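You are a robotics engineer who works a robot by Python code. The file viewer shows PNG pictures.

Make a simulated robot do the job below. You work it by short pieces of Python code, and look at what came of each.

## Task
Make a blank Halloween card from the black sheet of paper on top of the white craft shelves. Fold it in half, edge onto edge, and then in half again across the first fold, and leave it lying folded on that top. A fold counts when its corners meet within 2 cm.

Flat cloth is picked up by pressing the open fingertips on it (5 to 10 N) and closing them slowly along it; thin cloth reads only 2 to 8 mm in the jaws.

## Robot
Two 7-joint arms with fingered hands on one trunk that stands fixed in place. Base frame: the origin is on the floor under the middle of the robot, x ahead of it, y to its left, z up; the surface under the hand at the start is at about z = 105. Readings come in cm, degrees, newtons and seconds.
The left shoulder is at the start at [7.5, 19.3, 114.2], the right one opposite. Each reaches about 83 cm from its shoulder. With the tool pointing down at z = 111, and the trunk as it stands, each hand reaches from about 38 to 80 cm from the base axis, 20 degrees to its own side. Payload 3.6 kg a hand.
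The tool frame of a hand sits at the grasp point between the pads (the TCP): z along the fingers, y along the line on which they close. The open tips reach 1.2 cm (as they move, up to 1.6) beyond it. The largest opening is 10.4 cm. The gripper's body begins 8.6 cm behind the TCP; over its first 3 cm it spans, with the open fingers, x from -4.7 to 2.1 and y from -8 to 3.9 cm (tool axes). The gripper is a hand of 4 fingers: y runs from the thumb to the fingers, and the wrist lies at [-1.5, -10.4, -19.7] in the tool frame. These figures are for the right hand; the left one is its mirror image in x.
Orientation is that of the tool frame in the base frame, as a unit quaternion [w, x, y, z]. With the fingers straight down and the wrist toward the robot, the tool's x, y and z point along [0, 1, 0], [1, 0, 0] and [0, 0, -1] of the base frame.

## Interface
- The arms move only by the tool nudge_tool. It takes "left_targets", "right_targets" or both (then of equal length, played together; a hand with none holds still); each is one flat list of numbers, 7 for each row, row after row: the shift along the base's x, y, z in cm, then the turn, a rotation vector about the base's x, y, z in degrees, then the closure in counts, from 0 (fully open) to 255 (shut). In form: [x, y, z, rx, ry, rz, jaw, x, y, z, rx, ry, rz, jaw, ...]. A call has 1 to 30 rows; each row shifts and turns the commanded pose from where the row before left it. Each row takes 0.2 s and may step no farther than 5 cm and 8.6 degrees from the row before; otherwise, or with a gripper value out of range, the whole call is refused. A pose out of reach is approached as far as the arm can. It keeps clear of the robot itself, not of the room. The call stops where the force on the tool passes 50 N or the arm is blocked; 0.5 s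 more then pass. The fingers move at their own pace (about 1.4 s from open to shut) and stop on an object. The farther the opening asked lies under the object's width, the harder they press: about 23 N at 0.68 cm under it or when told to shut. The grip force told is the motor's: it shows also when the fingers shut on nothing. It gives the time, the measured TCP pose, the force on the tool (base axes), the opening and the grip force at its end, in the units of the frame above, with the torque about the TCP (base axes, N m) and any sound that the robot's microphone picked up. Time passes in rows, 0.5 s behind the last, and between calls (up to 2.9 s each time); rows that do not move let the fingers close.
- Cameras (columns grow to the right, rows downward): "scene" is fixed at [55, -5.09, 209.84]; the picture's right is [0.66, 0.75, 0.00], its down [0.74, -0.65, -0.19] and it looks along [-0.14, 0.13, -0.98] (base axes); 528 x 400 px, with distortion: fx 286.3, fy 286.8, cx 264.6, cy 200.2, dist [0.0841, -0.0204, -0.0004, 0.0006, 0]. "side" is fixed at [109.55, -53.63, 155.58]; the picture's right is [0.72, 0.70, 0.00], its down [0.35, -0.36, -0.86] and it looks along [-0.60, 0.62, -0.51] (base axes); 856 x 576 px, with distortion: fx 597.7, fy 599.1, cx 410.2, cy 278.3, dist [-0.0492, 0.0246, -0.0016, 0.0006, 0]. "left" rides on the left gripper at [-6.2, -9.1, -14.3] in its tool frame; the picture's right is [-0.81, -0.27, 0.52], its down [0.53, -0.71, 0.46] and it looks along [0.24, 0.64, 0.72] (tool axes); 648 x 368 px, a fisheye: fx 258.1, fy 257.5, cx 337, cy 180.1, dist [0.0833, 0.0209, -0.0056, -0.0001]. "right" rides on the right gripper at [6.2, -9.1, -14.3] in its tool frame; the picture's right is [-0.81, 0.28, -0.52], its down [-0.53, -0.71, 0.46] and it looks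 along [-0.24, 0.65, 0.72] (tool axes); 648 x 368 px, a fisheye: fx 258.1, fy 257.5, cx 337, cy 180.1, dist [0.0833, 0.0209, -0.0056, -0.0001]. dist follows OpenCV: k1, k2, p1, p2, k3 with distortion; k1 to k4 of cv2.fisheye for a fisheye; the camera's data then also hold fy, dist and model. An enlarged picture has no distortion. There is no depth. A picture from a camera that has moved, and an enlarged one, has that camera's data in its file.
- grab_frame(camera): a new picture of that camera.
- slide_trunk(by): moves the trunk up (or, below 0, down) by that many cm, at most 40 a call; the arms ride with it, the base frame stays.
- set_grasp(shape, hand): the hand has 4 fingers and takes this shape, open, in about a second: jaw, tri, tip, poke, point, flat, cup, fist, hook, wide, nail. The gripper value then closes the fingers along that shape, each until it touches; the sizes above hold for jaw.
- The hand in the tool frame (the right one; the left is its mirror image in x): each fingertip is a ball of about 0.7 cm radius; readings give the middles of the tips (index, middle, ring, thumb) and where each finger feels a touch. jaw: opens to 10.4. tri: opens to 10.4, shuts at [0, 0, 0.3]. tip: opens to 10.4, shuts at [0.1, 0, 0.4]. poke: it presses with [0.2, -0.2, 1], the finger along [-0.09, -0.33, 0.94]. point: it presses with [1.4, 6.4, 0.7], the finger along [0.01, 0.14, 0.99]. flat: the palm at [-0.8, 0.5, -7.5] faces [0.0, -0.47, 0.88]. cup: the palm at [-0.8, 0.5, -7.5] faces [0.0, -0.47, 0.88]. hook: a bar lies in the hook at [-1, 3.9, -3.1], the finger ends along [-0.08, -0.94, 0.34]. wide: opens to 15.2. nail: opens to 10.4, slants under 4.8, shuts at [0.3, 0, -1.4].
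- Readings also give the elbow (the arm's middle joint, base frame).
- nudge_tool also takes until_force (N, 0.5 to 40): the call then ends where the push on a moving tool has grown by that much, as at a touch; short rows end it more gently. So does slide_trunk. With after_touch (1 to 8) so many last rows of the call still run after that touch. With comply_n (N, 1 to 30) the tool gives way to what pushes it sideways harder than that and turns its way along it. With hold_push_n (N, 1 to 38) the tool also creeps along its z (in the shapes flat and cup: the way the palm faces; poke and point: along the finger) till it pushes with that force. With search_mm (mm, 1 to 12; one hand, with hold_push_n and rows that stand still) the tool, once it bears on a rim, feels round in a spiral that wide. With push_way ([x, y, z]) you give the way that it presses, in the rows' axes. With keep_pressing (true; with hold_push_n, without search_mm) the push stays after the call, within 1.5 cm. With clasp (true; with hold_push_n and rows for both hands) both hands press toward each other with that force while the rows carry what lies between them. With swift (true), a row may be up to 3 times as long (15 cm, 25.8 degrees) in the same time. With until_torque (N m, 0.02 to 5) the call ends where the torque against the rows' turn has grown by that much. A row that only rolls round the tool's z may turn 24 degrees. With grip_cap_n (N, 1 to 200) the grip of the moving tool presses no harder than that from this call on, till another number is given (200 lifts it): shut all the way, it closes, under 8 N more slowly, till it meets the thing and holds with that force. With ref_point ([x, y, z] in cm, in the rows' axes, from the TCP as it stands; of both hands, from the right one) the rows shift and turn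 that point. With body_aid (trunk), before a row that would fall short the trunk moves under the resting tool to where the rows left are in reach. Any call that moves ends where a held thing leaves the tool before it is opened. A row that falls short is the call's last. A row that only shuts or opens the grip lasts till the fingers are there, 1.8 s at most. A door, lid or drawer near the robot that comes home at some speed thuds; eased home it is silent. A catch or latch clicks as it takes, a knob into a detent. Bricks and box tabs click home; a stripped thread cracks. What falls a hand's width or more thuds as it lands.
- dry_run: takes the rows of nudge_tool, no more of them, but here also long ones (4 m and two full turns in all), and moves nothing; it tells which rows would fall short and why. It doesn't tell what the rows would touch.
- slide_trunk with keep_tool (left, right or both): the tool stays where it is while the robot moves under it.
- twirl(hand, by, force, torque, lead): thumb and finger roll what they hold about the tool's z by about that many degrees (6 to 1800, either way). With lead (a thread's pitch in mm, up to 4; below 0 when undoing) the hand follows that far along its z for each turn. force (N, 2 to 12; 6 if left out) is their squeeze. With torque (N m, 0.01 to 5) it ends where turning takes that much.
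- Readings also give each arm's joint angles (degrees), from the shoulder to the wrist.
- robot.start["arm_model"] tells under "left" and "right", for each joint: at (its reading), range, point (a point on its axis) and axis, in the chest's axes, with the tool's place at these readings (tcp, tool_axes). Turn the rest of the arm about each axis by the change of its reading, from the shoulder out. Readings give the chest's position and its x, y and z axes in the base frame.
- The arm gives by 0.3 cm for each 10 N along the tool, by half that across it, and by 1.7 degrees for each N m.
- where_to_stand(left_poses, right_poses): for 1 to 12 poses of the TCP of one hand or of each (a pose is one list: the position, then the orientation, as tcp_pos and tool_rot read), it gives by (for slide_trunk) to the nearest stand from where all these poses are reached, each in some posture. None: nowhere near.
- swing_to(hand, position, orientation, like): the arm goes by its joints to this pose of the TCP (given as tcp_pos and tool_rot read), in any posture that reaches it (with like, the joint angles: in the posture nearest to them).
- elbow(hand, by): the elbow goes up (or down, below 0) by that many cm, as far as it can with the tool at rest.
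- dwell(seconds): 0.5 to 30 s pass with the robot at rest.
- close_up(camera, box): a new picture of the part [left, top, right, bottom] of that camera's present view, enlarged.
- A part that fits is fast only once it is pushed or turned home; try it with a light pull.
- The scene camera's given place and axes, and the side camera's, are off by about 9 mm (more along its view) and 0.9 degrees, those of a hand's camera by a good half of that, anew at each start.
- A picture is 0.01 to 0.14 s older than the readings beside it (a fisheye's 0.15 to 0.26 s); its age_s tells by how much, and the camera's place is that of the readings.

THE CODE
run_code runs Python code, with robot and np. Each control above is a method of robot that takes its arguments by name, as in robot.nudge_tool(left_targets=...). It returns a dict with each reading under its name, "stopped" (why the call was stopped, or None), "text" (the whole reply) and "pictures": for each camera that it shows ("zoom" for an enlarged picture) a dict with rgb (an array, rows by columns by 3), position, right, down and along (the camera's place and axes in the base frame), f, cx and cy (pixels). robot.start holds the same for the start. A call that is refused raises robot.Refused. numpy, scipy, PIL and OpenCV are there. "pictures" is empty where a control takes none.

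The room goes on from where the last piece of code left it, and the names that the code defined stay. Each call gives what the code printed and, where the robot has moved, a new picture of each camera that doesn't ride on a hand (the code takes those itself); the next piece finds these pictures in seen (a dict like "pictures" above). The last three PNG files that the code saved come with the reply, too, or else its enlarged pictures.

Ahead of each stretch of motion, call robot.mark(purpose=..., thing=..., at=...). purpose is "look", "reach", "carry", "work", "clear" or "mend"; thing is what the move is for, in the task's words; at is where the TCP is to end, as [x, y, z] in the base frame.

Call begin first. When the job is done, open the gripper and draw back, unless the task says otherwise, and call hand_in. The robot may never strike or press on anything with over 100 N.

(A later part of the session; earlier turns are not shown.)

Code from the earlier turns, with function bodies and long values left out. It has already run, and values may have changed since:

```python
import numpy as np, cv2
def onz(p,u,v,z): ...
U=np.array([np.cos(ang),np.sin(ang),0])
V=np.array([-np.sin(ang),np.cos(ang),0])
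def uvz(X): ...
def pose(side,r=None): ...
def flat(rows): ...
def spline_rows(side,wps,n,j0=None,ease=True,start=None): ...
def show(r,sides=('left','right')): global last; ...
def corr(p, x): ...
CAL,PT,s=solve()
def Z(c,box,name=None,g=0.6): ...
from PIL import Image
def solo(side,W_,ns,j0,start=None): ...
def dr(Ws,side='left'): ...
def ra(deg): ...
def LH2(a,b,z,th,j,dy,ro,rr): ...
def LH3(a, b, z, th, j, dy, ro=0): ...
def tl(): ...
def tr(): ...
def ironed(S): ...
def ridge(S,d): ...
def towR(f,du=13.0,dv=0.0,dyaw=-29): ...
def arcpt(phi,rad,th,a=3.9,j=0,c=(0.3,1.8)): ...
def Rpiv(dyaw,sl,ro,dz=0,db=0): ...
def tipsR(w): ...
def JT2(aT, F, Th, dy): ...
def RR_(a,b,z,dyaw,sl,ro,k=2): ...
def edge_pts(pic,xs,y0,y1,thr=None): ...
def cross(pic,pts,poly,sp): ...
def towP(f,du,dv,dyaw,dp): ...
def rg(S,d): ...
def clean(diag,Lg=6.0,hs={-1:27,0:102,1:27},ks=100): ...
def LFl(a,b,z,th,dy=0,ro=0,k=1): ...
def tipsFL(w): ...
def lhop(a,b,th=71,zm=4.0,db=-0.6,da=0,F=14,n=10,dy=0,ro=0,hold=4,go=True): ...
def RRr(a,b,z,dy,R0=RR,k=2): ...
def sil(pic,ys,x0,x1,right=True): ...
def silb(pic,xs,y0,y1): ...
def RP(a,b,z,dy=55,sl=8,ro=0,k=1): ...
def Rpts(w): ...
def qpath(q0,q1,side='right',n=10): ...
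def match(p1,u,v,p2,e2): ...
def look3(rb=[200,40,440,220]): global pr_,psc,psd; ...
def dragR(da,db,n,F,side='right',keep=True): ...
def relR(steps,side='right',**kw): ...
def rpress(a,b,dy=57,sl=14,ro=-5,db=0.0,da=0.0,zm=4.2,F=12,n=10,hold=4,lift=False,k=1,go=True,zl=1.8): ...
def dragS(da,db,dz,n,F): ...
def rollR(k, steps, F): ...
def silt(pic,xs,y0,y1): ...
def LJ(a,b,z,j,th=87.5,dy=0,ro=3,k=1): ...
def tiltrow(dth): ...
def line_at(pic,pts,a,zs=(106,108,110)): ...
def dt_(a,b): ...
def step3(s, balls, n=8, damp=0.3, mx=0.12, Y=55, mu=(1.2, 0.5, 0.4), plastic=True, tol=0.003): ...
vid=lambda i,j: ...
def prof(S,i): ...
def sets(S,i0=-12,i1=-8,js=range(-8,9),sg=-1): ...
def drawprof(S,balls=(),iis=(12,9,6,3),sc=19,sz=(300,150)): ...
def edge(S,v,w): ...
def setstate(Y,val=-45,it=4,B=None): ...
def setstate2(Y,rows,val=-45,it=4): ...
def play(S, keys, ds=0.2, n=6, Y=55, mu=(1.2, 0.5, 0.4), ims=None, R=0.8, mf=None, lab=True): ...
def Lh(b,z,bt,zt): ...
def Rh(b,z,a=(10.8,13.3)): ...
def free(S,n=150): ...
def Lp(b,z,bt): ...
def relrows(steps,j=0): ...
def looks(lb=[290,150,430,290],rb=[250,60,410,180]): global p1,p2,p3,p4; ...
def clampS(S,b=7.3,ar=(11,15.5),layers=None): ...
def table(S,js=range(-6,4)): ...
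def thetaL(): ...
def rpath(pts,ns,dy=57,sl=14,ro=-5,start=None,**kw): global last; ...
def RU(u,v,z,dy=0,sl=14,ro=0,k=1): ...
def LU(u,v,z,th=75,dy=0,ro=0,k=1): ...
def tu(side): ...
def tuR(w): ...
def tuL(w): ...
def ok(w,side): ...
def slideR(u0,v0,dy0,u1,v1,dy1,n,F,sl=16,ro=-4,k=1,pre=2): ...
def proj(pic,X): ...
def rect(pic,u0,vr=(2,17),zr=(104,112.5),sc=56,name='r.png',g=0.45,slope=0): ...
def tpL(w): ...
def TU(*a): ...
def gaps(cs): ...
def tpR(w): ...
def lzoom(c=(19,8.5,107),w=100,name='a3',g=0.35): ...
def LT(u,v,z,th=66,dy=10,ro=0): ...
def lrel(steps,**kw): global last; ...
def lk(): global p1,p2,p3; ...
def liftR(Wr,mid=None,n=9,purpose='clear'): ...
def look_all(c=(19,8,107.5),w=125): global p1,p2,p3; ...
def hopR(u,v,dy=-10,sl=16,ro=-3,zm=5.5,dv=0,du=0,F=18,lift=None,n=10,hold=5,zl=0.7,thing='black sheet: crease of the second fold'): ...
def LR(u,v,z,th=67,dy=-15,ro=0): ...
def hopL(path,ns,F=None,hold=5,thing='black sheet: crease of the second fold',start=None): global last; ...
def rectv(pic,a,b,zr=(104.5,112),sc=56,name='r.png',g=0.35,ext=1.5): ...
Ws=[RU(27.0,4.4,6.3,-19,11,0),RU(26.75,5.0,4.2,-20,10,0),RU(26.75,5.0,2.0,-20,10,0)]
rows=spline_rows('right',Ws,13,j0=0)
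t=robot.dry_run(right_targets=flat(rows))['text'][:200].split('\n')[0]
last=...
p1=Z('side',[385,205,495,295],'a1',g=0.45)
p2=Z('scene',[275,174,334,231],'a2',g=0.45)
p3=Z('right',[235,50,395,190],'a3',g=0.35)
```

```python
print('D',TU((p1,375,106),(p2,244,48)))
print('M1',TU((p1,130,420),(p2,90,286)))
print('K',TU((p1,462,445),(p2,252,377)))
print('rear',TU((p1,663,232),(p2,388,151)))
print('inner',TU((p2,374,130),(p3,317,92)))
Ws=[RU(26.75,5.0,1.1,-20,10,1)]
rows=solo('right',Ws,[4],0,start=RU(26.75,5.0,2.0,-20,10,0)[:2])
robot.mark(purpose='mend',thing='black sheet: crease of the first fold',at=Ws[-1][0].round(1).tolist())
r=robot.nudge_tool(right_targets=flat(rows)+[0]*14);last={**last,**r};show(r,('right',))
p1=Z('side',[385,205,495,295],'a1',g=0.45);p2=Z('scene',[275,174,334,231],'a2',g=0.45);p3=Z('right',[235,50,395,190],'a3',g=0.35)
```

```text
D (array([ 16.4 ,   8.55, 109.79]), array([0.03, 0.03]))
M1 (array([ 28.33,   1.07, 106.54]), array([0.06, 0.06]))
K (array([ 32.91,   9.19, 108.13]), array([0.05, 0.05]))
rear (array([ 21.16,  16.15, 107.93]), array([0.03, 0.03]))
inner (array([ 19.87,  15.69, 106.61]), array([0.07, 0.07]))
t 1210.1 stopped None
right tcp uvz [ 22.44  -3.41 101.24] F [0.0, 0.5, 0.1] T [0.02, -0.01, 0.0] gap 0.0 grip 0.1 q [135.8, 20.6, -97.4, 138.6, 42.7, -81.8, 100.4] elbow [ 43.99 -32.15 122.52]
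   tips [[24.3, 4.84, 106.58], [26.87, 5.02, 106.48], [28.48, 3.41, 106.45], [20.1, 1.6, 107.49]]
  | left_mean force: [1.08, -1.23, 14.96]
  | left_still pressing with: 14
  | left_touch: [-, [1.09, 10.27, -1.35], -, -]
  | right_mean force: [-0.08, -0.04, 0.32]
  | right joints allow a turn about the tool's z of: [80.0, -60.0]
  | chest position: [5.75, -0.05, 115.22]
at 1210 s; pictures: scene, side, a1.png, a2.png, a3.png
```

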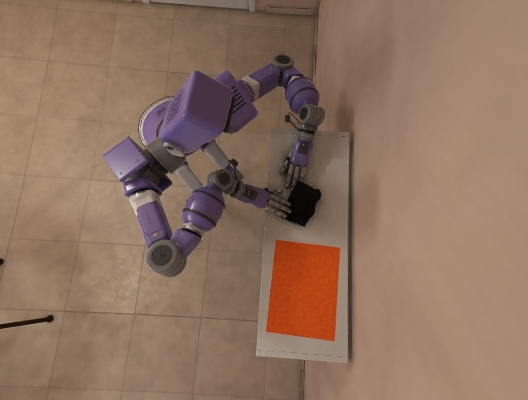

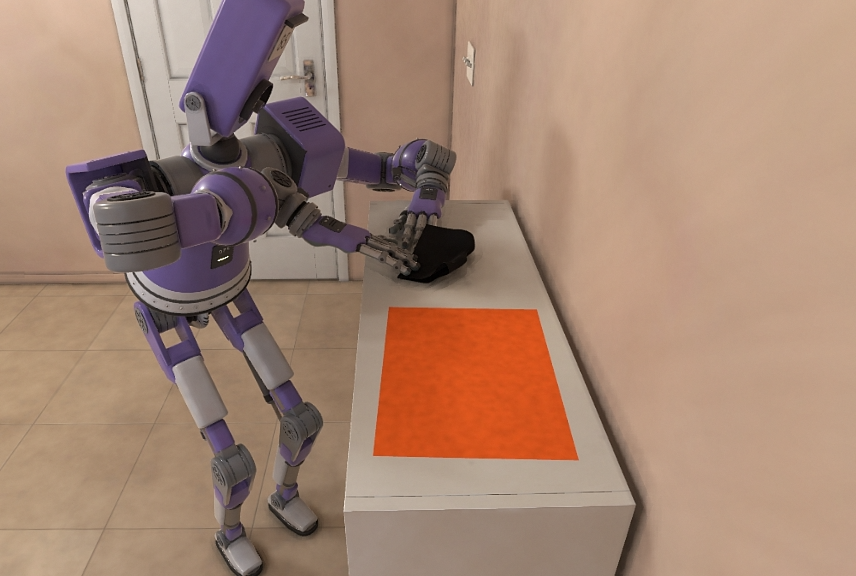

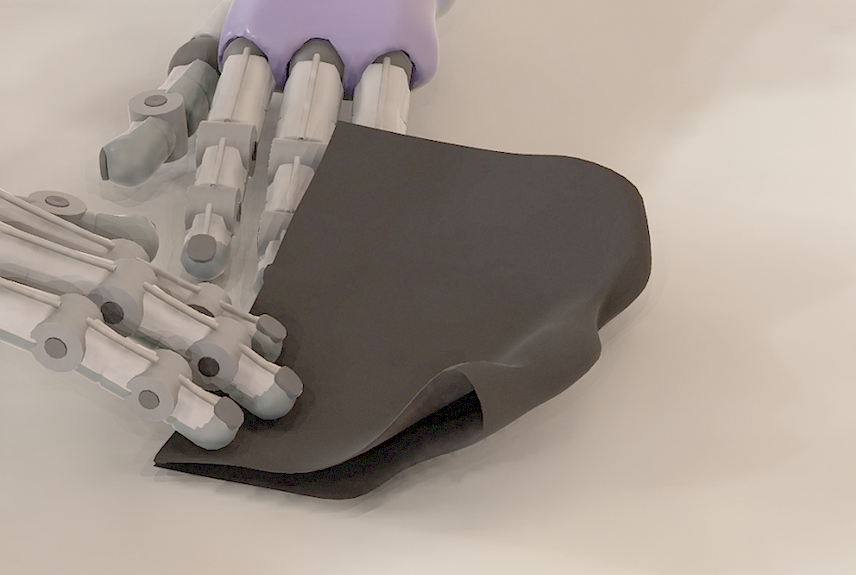

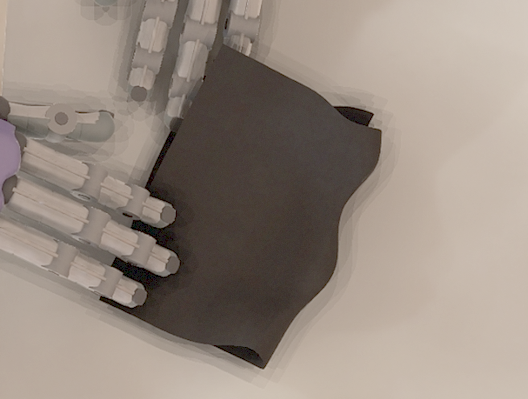

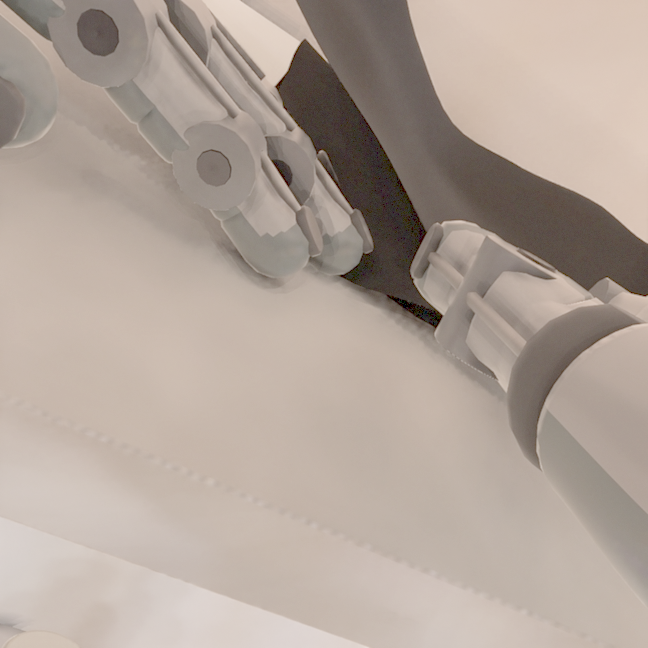

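```python
print('D',TU((p1,337,120),(p2,222,45)))
print('M1',TU((p1,153,461),(p2,100,298)))
print('K',TU((p1,483,432),(p2,264,368)))
print('rear',TU((p1,645,205),(p2,381,130)))
print('inner',TU((p2,374,111),(p3,304,39)))
print(tu('left'))
p4=lzoom((19,9,107),160,'a1')
```

```text
D (array([ 16.13,   7.49, 109.25]), array([0.03, 0.03]))
M1 (array([ 28.81,   1.64, 105.56]), array([0.06, 0.06]))
K (array([ 32.45,   9.77, 108.22]), array([0.05, 0.05]))
rear (array([ 20.15,  15.76, 108.27]), array([0., 0.]))
inner (array([ 19.01,  15.62, 106.93]), array([0.16, 0.16]))
[[17.6, 3.7, 105.9], [19.2, 5.8, 105.7], [18.7, 8.1, 105.7], [12.7, 1.8, 106.5]]
at 1210 s; pictures: a1.png
```

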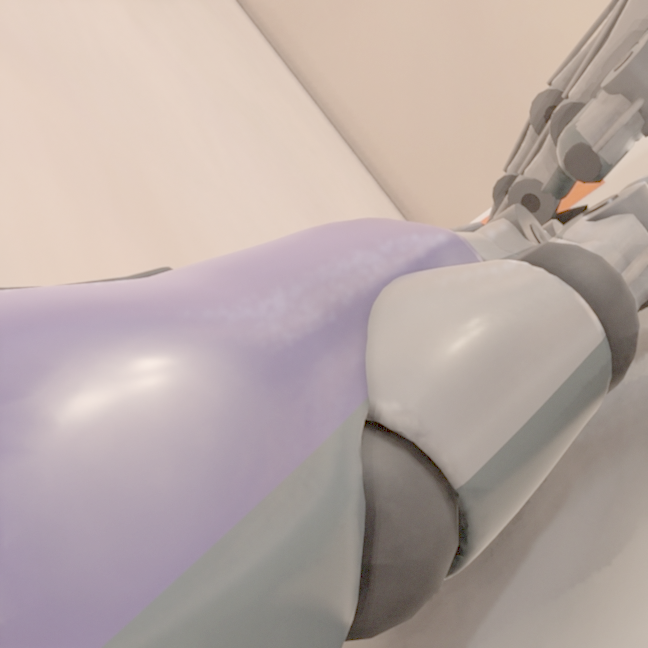

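```python
p5=Z('scene',[288,174,308,194],'a2',g=0.35);p6=Z('side',[395,262,435,292],'a1',g=0.3);p7=Z('right',[270,70,370,150],'a3',g=0.3)
```

```text
at 1210 s; pictures: a2.png, a1.png, a3.png
```

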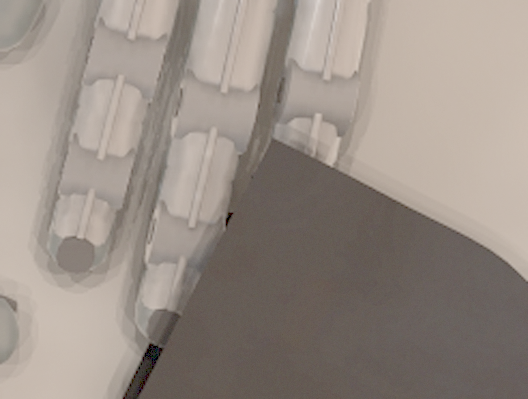

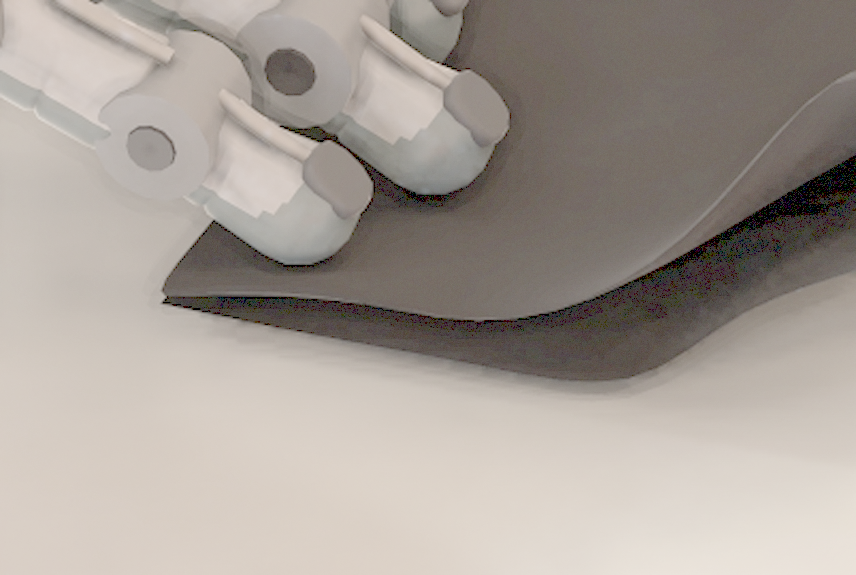

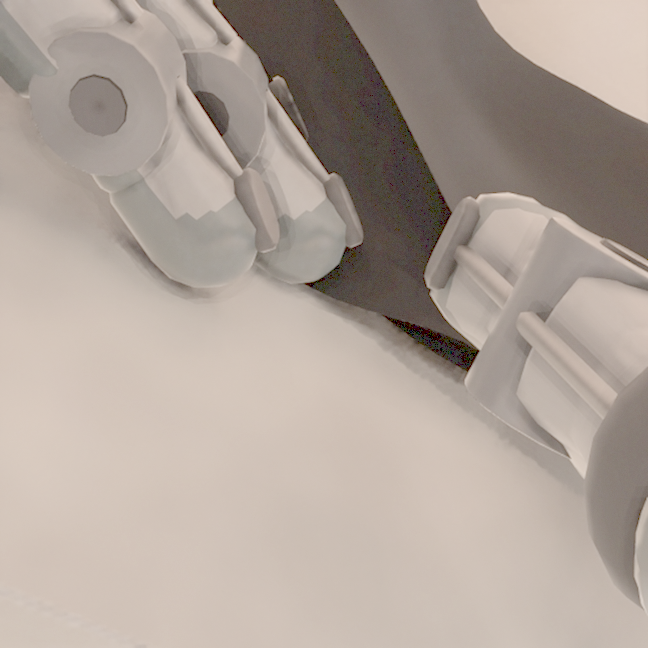

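```python
a=uvz(onz(p5,231,212,105.2));print('lower side edge',a.round(2))
print('A front edge',uvz(onz(p5,150,345,105.2)).round(2),uvz(onz(p5,125,395,105.2)).round(2),uvz(onz(p7,310,285,105.2)).round(2),uvz(onz(p7,385,317,105.2)).round(2))
print('D front edge',uvz(onz(p5,272,137,109.25)).round(2))
print(np.linalg.norm(a[:2]-np.array([28.81,1.64])))
```

```text
lower side edge [ 16.76   7.08 105.2 ]
A front edge [ 19.87   5.29 105.2 ] [ 21.03   4.74 105.2 ] [ 19.75   5.1  105.2 ] [ 20.97   5.4  105.2 ]
D front edge [ 16.04   7.55 109.25]
13.226006693825893
at 1210 s; pictures: none, as the robot has not moved
```

```python
ps=robot.start['pictures']['scene'];ps=corr(ps,CAL['scene'])
im=Image.fromarray(ps['rgb']).crop((250,120,370,360)).resize((480,960),Image.BICUBIC);im.save('a1.png')
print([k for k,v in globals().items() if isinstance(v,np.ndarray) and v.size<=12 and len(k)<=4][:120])
```

```text
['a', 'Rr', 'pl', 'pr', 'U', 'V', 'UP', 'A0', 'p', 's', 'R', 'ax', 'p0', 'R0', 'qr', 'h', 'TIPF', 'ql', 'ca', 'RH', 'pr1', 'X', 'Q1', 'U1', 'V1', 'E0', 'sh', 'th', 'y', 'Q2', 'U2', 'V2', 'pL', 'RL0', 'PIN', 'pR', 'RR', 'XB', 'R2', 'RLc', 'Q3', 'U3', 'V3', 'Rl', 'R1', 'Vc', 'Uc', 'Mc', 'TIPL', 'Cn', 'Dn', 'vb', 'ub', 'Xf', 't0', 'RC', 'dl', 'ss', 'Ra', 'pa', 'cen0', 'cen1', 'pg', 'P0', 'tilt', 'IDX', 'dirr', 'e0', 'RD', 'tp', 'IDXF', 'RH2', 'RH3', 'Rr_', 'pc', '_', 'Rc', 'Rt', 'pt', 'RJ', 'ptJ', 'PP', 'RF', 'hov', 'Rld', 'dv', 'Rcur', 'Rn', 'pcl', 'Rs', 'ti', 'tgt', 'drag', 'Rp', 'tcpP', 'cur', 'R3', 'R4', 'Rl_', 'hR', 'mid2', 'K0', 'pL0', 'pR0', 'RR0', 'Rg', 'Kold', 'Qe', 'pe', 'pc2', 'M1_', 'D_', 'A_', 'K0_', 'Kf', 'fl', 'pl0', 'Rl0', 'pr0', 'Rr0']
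at 1210 s; pictures: a1.png
```

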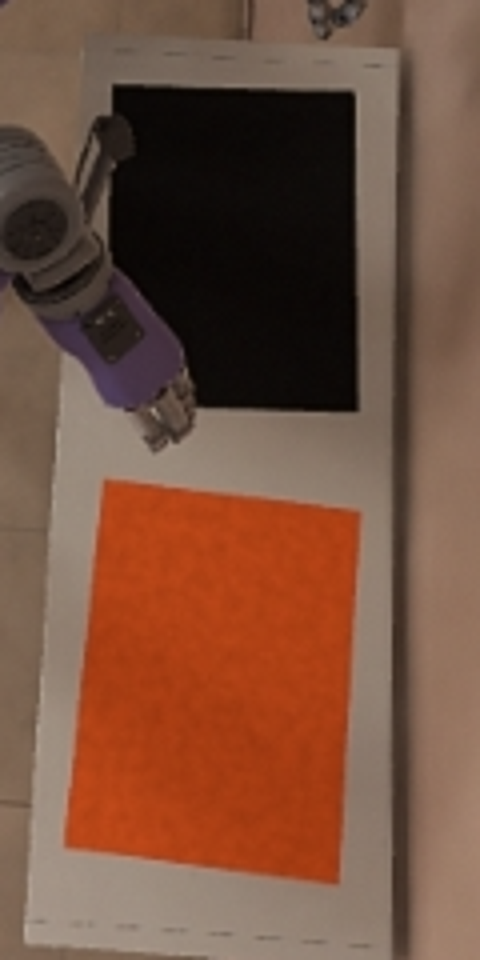

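```python
def sp(x,y): return uvz(onz(ps,250+x/4-0.5,120+y/4-0.5,105.0))
b=[sp(112,86),sp(355,92),sp(359,411)];o=[sp(105,479),sp(361,512),sp(339,884),sp(65,846)]
print(np.round(b,1),np.linalg.norm(b[0]-b[1]),np.linalg.norm(b[2]-b[1]))
print(np.round(o,1),np.linalg.norm(o[0]-o[1]),np.linalg.norm(o[2]-o[1]))
```

```text
[[ -0.2  -0.1 105. ]
 [ -0.1  22.9 105. ]
 [ 30.2  22.7 105. ]] 22.986094074797766 30.277945823129716
[[ 37.   -0.  105. ]
 [ 39.2  22.7 105. ]
 [ 69.4  19.9 105. ]
 [ 67.3  -2.8 105. ]] 22.815447508297776 30.337142558101974
at 1210 s; pictures: none, as the robot has not moved
```

```python
w=RU(24.45,5.3,0.95,8,14,6);print(tuR(w),tpR(w))
Ws=[RU(26.6,5.0,3.6,-17,11,1),RU(25.0,5.2,4.3,2,13,5),RU(24.45,5.3,3.0,8,14,6),w]
rows=spline_rows('right',Ws,14,j0=0,start=RU(26.75,5.0,1.1,-20,10,1)[:2])
t=robot.dry_run(right_targets=flat(rows))['text'][:200].split('\n')[0];print(t)
if t.startswith('every'):
    robot.mark(purpose='mend',thing='black sheet: even out the first fold',at=w[0].round(1).tolist())
    r=robot.nudge_tool(right_targets=flat(rows));last={**last,**r};print(r['stopped'],r['right_contact_force'],tu('right'))
    r=robot.nudge_tool(right_targets=[0]*7*5,hold_push_n=5,push_way=[0,0,-1],keep_pressing=True);show(r,('right',))
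    p1=Z('side',[385,205,495,295],'a1',g=0.45);p2=Z('scene',[275,174,334,231],'a2',g=0.45);p3=Z('right',[235,50,395,190],'a3',g=0.35)
```

```text
[[22.3, 4.0, 106.6], [24.4, 5.3, 106.0], [26.7, 4.7, 106.1], [20.2, -0.7, 108.1]] {'wrist': [28.9, -19.0, 118.1], 'cam': [20.5, -17.4, 114.0], 'thenar': [22.6, -12.0, 109.5]}
every row is in reach
None [0.0, 0.2, 0.6] [[22.3, 4.0, 106.7], [24.5, 5.3, 106.3], [26.8, 4.7, 106.3], [20.1, -0.7, 108.2]]
t 1214.9 stopped None
right tcp uvz [ 24.08  -4.4  101.33] F [0.2, -0.9, 3.4] T [0.2, -0.25, -0.08] gap 0.0 grip 0.1 q [132.5, 39.2, -95.3, 132.6, 60.7, -46.0, 59.0] elbow [ 47.57 -41.46 119.15]
   tips [[22.38, 4.19, 106.18], [24.57, 5.49, 105.82], [26.83, 4.86, 105.79], [20.18, -0.52, 107.62]]
  | left_mean force: [0.43, -0.67, 13.89]
  | left_still pressing with: 14
  | left_touch: [-, [1.18, 10.32, -1.26], -, -]
  | right_mean force: [0.26, -0.2, 1.58]
  | right_still pressing with: 5
  | right joints allow a turn about the tool's z of: [120.0, -20.0]
  | chest position: [5.66, -0.07, 115.04]
at 1215 s; pictures: scene, side, a1.png, a2.png, a3.png
```

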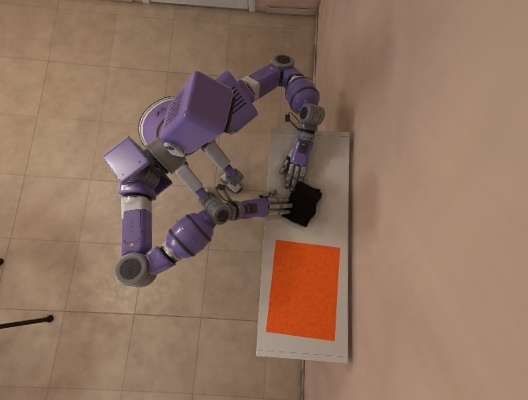

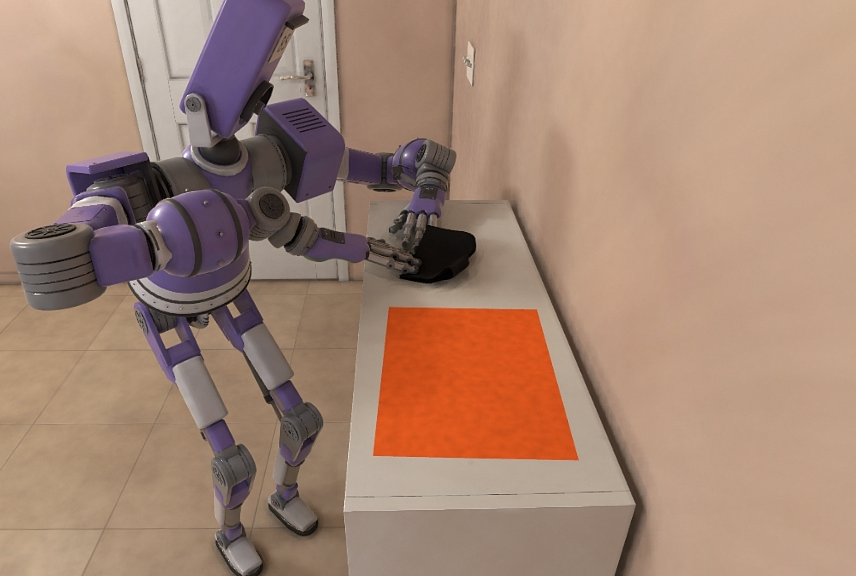

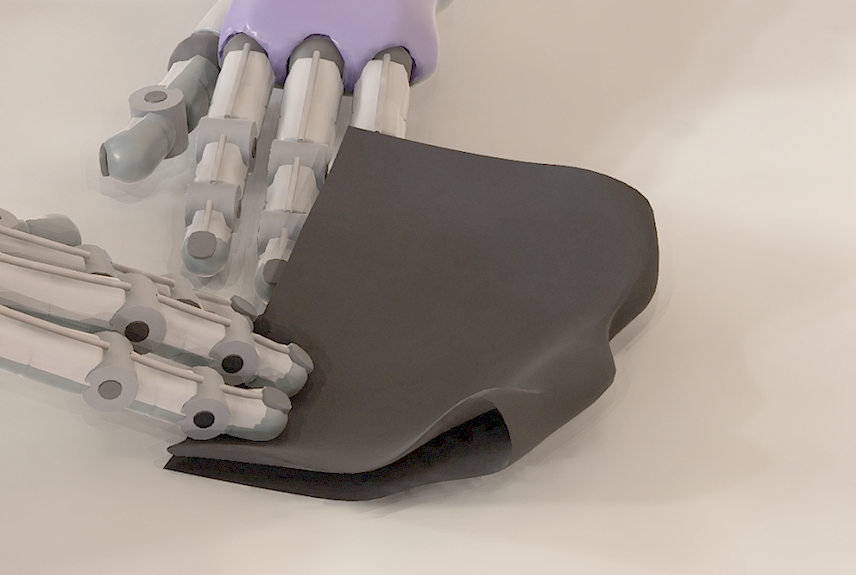

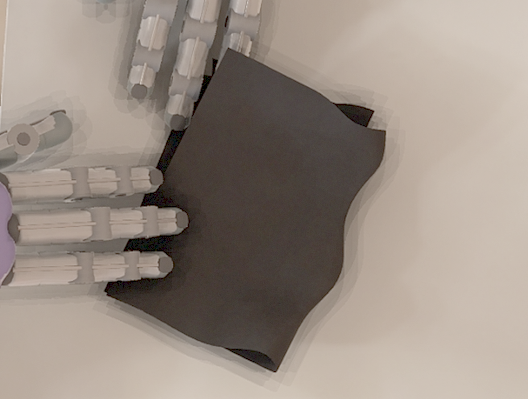

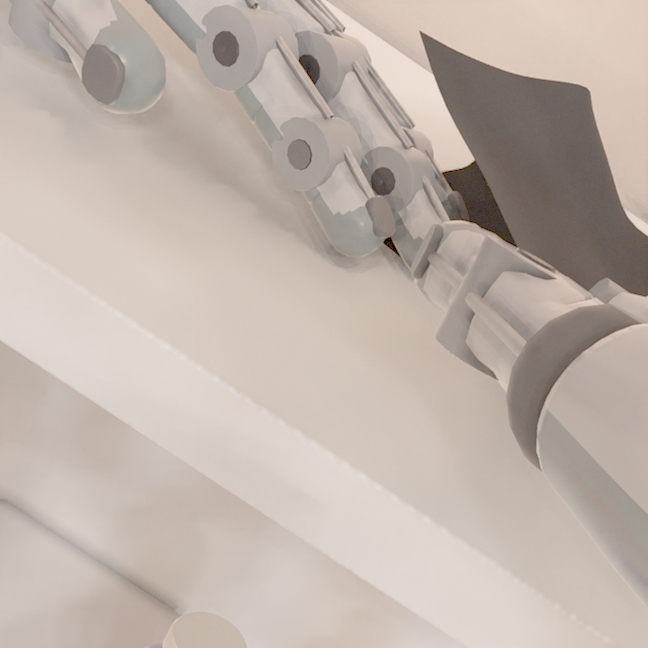

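```python
def meas1():
    global p1,p2,p3
    p1=Z('side',[385,205,495,295],'a1',g=0.45);p2=Z('scene',[275,174,334,231],'a2',g=0.45)
print('D',TU((p1,349,126),(p2,228,47)),'M1',TU((p1,166,451),(p2,106,289)),'M2',TU((p1,164,468),(p2,104,293)),'K',TU((p1,508,460),(p2,276,372)))
def rotabout(p,c,a):
    a=np.radians(a);d=np.array(p)-c;return c+np.array([d[0]*np.cos(a)-d[1]*np.sin(a),d[0]*np.sin(a)+d[1]*np.cos(a)])
Kc=np.array([33.2,10.2]);m0=np.array([24.45,5.3])
def Rrot(a,sl,ro):
    m=rotabout(m0,Kc,a);return RU(m[0],m[1],0.6,8+a,sl,ro)
w0=Rrot(0,14,6);w1=Rrot(7,24,8);print(tuR(w0),tuR(w1))
rows=spline_rows('right',[w1],8,j0=0,start=w0[:2],ease=False)
t=robot.dry_run(right_targets=flat(rows))['text'][:200].split('\n')[0];print(t)
if t.startswith('every'):
    robot.mark(purpose='mend',thing='black sheet: even out the first fold',at=w1[0].round(1).tolist())
    r=robot.nudge_tool(right_targets=flat(rows),hold_push_n=5,push_way=[0,0,-1],keep_pressing=True);show(r,('right',));print(tu('left'))
    meas1();p3=Z('side',[395,262,435,292],'a3',g=0.3)
```

```text
D (array([ 16.19,   7.82, 109.08]), array([0.02, 0.02])) M1 (array([ 28.33,   1.97, 105.57]), array([0.03, 0.03])) M2 (array([ 28.49,   1.9 , 105.15]), array([0.02, 0.02])) K (array([ 32.57,  10.44, 107.45]), array([0.08, 0.08]))
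[[22.3, 4.0, 106.2], [24.4, 5.3, 105.6], [26.7, 4.7, 105.7], [20.2, -0.7, 107.7]] [[23.1, 2.9, 106.4], [25.1, 4.3, 105.6], [27.4, 3.9, 105.8], [21.5, -1.7, 108.8]]
every row is in reach
t 1217.2 stopped None
right tcp uvz [ 25.7   -5.77 102.63] F [0.0, 4.5, 9.4] T [0.58, -0.63, 0.29] gap 0.0 grip 0.0 q [137.1, 39.8, -95.2, 124.5, 88.3, -46.3, 33.4] elbow [ 46.8  -41.82 121.26]
   tips [[22.92, 3.17, 106.16], [24.74, 4.75, 105.7], [27.19, 4.26, 105.68], [21.29, -1.5, 108.29]]
  | left_still pressing with: 14
  | right_still pressing with: 5
  | right joints allow a turn about the tool's z of: [180.0, -190.0]
  | chest position: [5.64, -0.03, 115.05]
[[17.5, 3.6, 105.9], [19.1, 5.7, 105.8], [18.6, 8.1, 105.6], [12.5, 1.8, 106.5]]
at 1217 s; pictures: scene, side, a1.png, a2.png, a3.png
```

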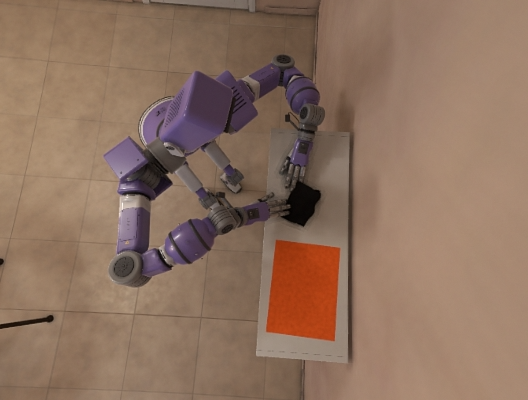

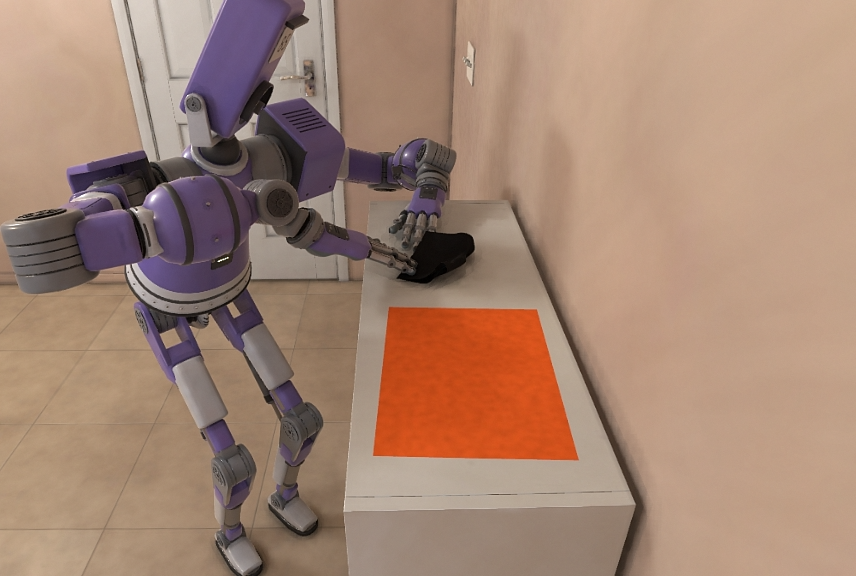

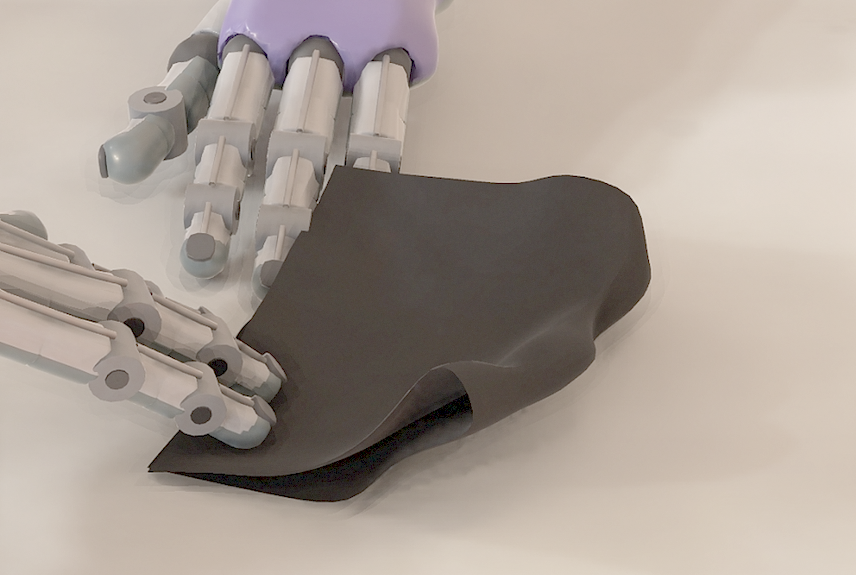

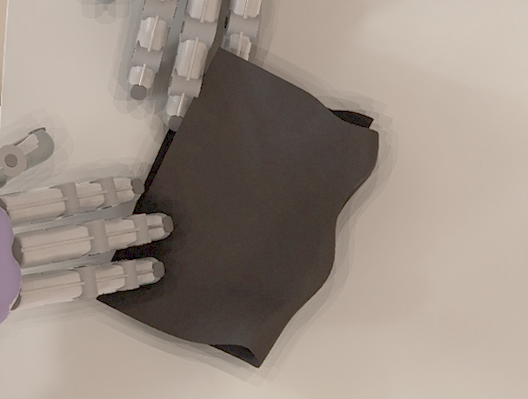

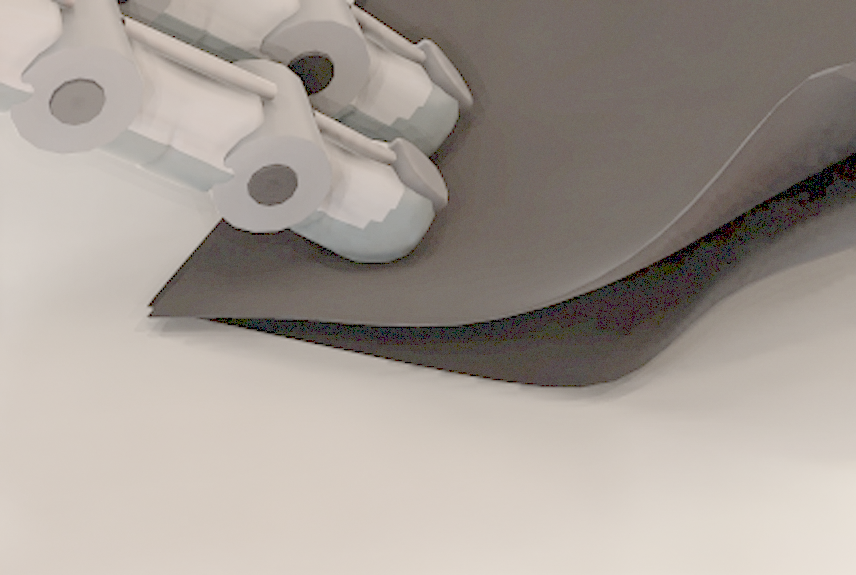

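```python
print('D',TU((p1,335,166),(p2,221,46)),'M1',TU((p1,148,469),(p2,96,298)),'K',TU((p1,470,425),(p2,260,367)))
d=(U*np.cos(np.radians(-22))+V*np.sin(np.radians(-22)))*0.25
rows=[[*d,0,0,0,0]]*6
robot.mark(purpose='mend',thing='black sheet: even out the first fold',at=(pose('right')[0]+6*d).round(1).tolist())
r=robot.nudge_tool(right_targets=flat(rows)+[0]*14,hold_push_n=5,push_way=[0,0,-1],keep_pressing=True);show(r,('right',));print(tu('left'))
meas1();p3=Z('side',[395,262,435,292],'a3',g=0.3)
```

```text
D (array([ 15.77,   7.55, 107.62]), array([0.09, 0.09])) M1 (array([ 28.78,   1.47, 105.31]), array([0.03, 0.03])) K (array([ 32.43,   9.49, 108.43]), array([0.1, 0.1]))
t 1219.3 stopped None
right tcp uvz [ 27.15  -6.68 103.19] F [-2.6, 2.7, 6.3] T [0.45, -0.48, 0.39] gap 0.0 grip 0.0 q [137.0, 42.1, -94.3, 123.7, 92.2, -47.7, 28.5] elbow [ 47.31 -43.   121.24]
   tips [[24.31, 2.27, 106.64], [26.16, 3.62, 105.81], [28.8, 3.27, 105.95], [22.71, -2.39, 108.81]]
  | left_mean force: [1.48, -2.79, 13.7]
  | left_still pressing with: 14
  | right_mean force: [-2.38, 3.57, 6.42]
  | right_still pressing with: 5
  | right joints allow a turn about the tool's z of: [180.0, -190.0]
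  | chest position: [5.64, -0.06, 115.05]
[[17.5, 3.6, 105.9], [19.0, 5.7, 105.8], [18.6, 8.0, 105.7], [12.6, 1.8, 106.5]]
at 1220 s; pictures: scene, side, a1.png, a2.png, a3.png
```

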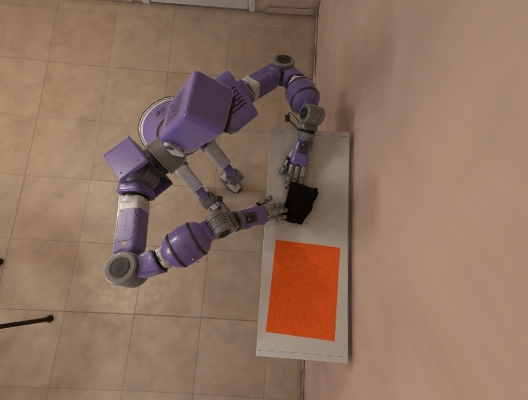

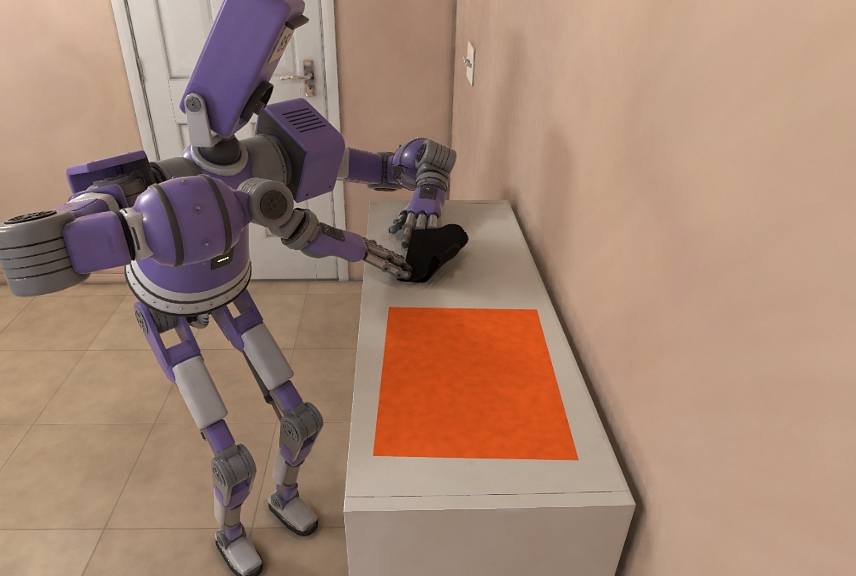

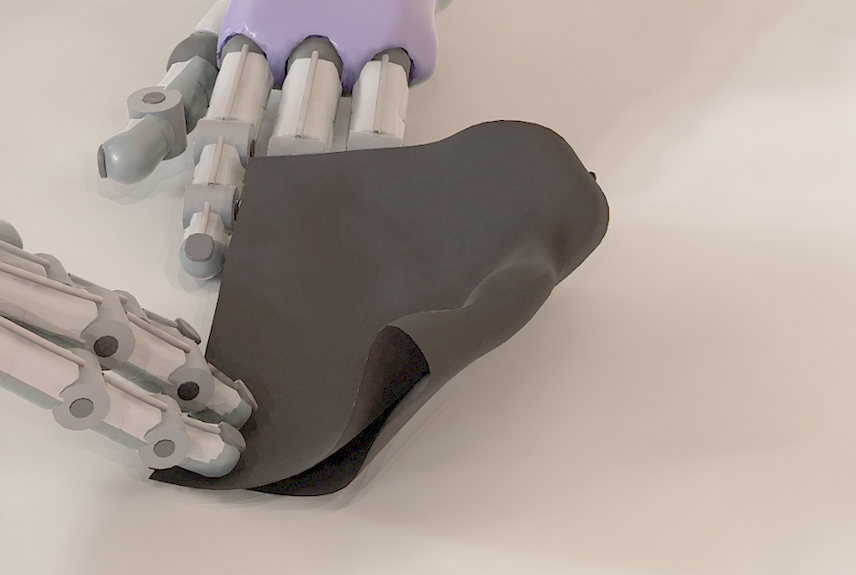

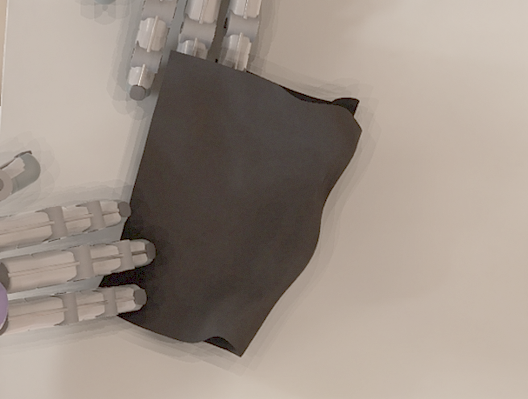

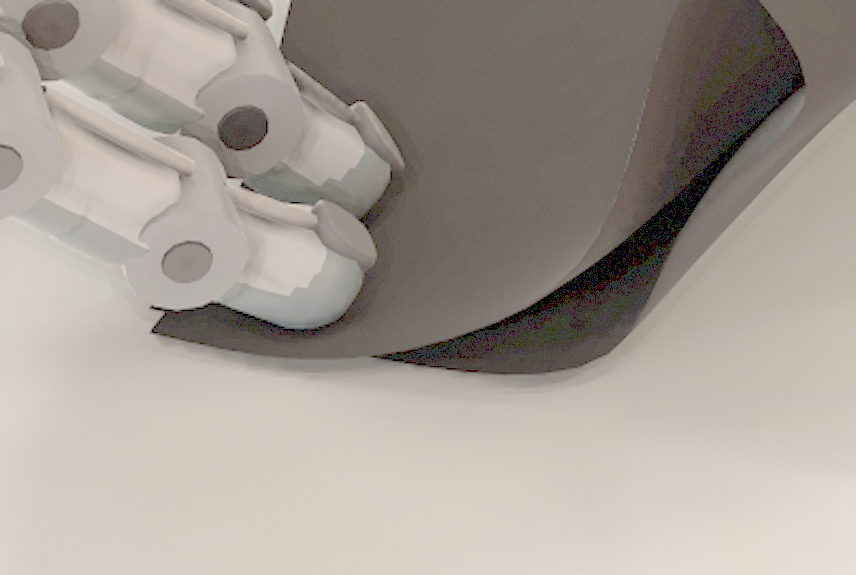

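```python
print('D',TU((p1,246,157),(p2,170,50)))
print('M1',uvz(onz(p1,148,478,105.2)).round(2))
print('K',TU((p1,430,374),(p2,242,357)))
print('Ktop',TU((p1,392,326),(p2,222,338)))
print('rear',TU((p1,560,140),(p2,355,118)))
print('inner',TU((p1,594,174),(p2,358,99)))
p4=lzoom((19,9,107),170,'a1');p3=Z('right',[200,30,400,200],'a3',g=0.35)
```

```text
D (array([ 16.19,   4.91, 108.19]), array([0.05, 0.05]))
M1 [ 29.06   1.43 105.2 ]
K (array([ 32.08,   8.46, 109.73]), array([0.08, 0.08]))
Ktop (array([ 31.28,   7.47, 110.67]), array([0.02, 0.02]))
rear (array([ 19.99,  13.69, 110.32]), array([0.39, 0.39]))
inner (array([ 18.61,  14.54, 108.53]), array([0.01, 0.01]))
at 1220 s; pictures: a1.png, a3.png
```

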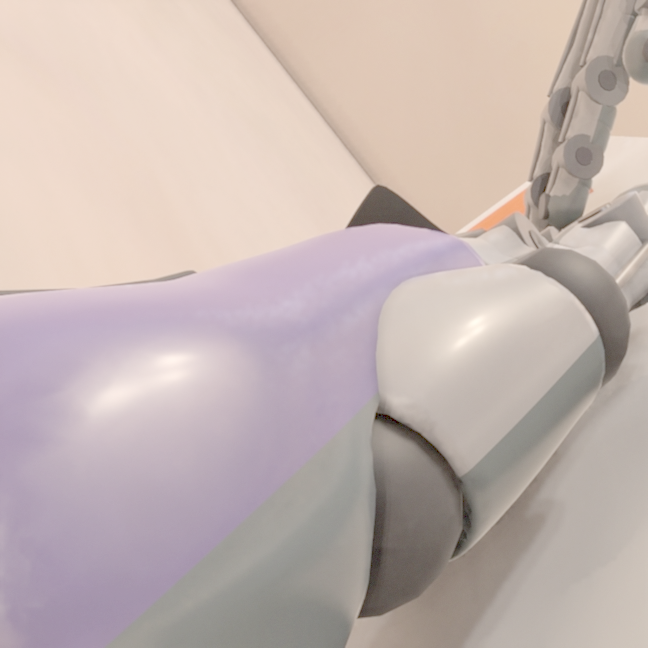

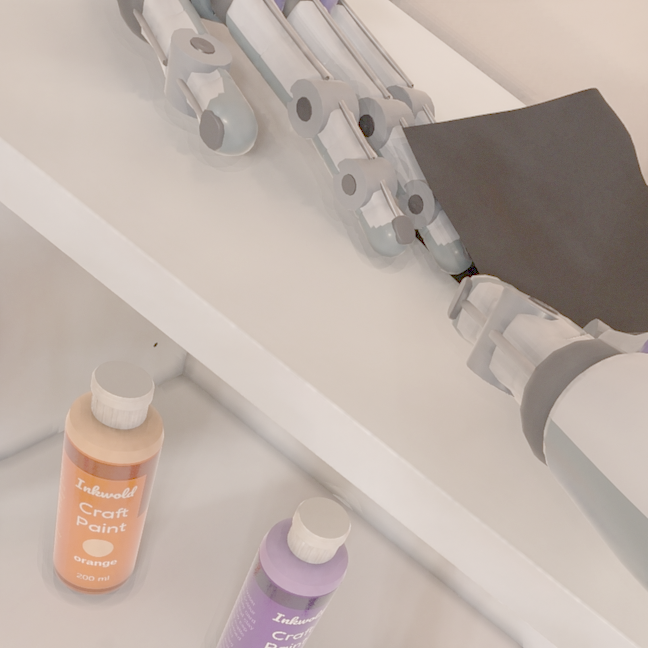

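```python
liftR(RU(30.5,0.0,8.5,-3,16,-3),purpose='mend')
meas1();p3=Z('right',[215,60,375,200],'a3',g=0.3)
```

```text
every row is in reach
right fingertips at the last pose, as 
t 1222.0 stopped None
right tcp uvz [ 29.09 -10.05 109.74] F [0.4, 0.3, 0.5] T [0.0, 0.02, -0.03] gap 0.0 grip 0.0 q [151.0, 47.6, -91.8, 135.4, 81.3, -58.8, 53.3] elbow [ 45.73 -47.34 126.17]
   tips [[28.2, -0.97, 113.85], [30.59, -0.29, 113.29], [32.63, -1.05, 114.04], [25.08, -5.15, 115.19]]
  | left_still pressing with: 14
  | right joints allow a turn about the tool's z of: [130.0, -210.0]
  | chest position: [5.68, -0.07, 114.94]
at 1222 s; pictures: scene, side, a1.png, a2.png, a3.png
```

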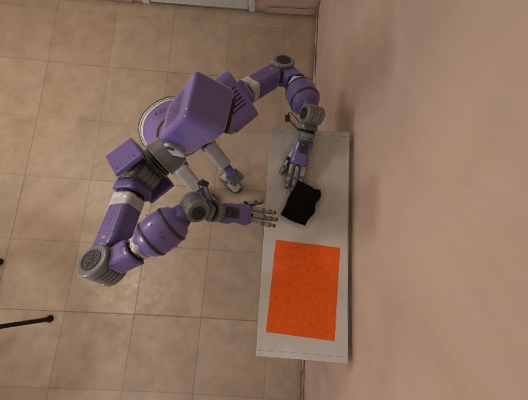

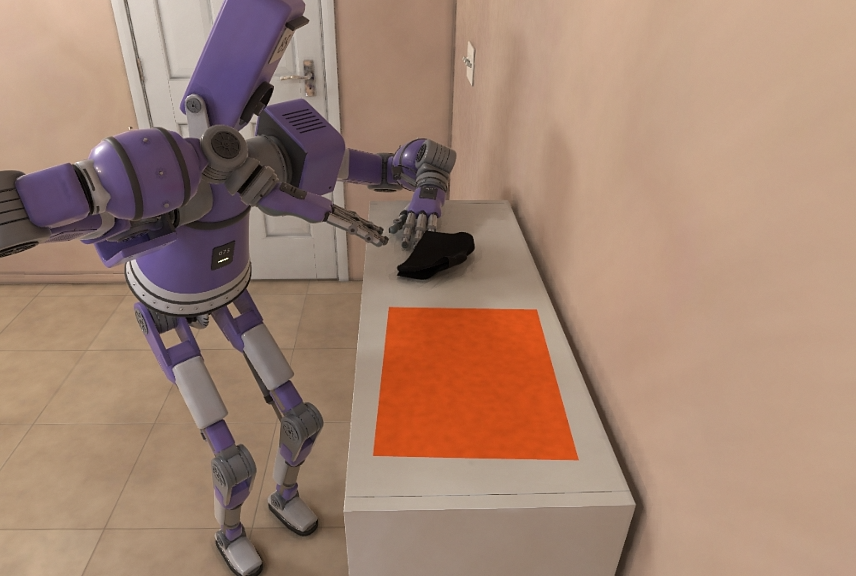

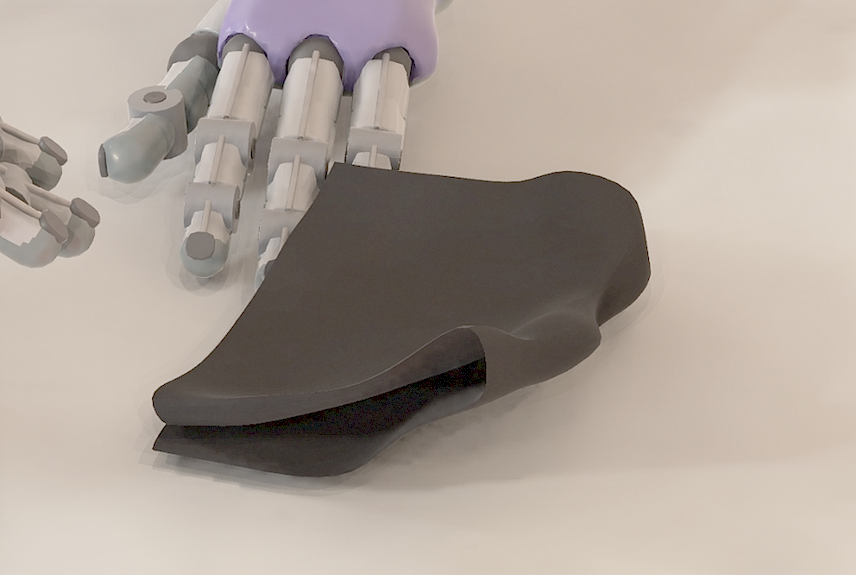

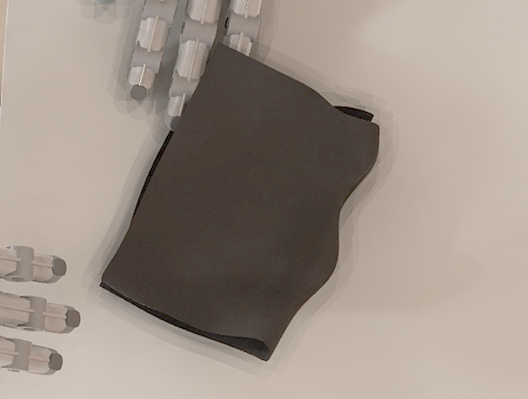

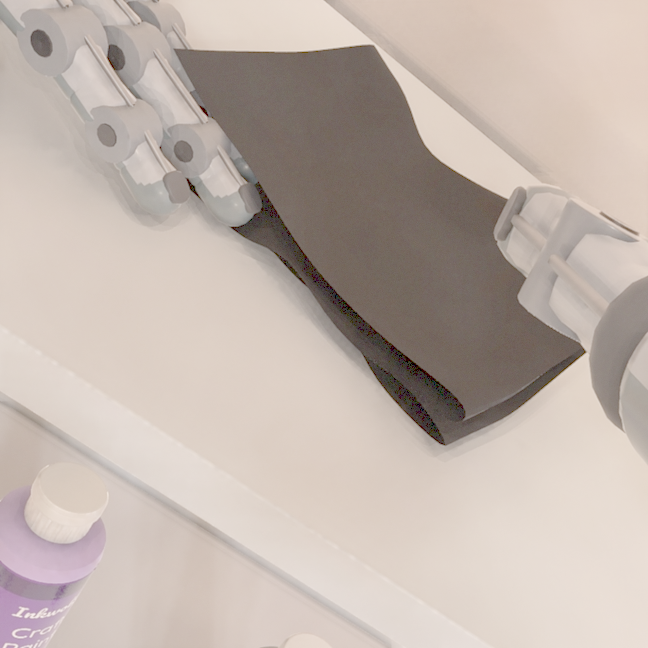

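```python
print('D',TU((p1,334,163),(p2,219,42),(p3,174,49)))
print('M1',TU((p1,155,410),(p2,101,284),(p3,465,417)))
print('M2',TU((p1,152,449),(p2,100,287),(p3,444,444)))
print('K',TU((p1,486,390),(p2,268,360)))
print('A?',uvz(onz(p3,189,181,105.2)).round(2),uvz(onz(p3,233,227,105.2)).round(2))
p3=Z('right',[245,65,365,170],'a3',g=0.3)
rectv(p3,(17,6.4),(28.4,1.6),name='a2.png');p5=Z('scene',[288,174,308,194],'a1',g=0.35)
```

```text
D (array([ 15.71,   7.49, 107.73]), array([0.07, 0.13, 0.11]))
M1 (array([ 28.25,   1.67, 106.78]), array([0.  , 0.01, 0.01]))
M2 (array([ 28.28,   1.62, 105.61]), array([0.04, 0.07, 0.05]))
K (array([ 32.15,   9.84, 109.26]), array([0.04, 0.04]))
A? [ 18.03   6.12 105.2 ] [ 19.83   5.42 105.2 ]
at 1222 s; pictures: a3.png, a2.png, a1.png
```

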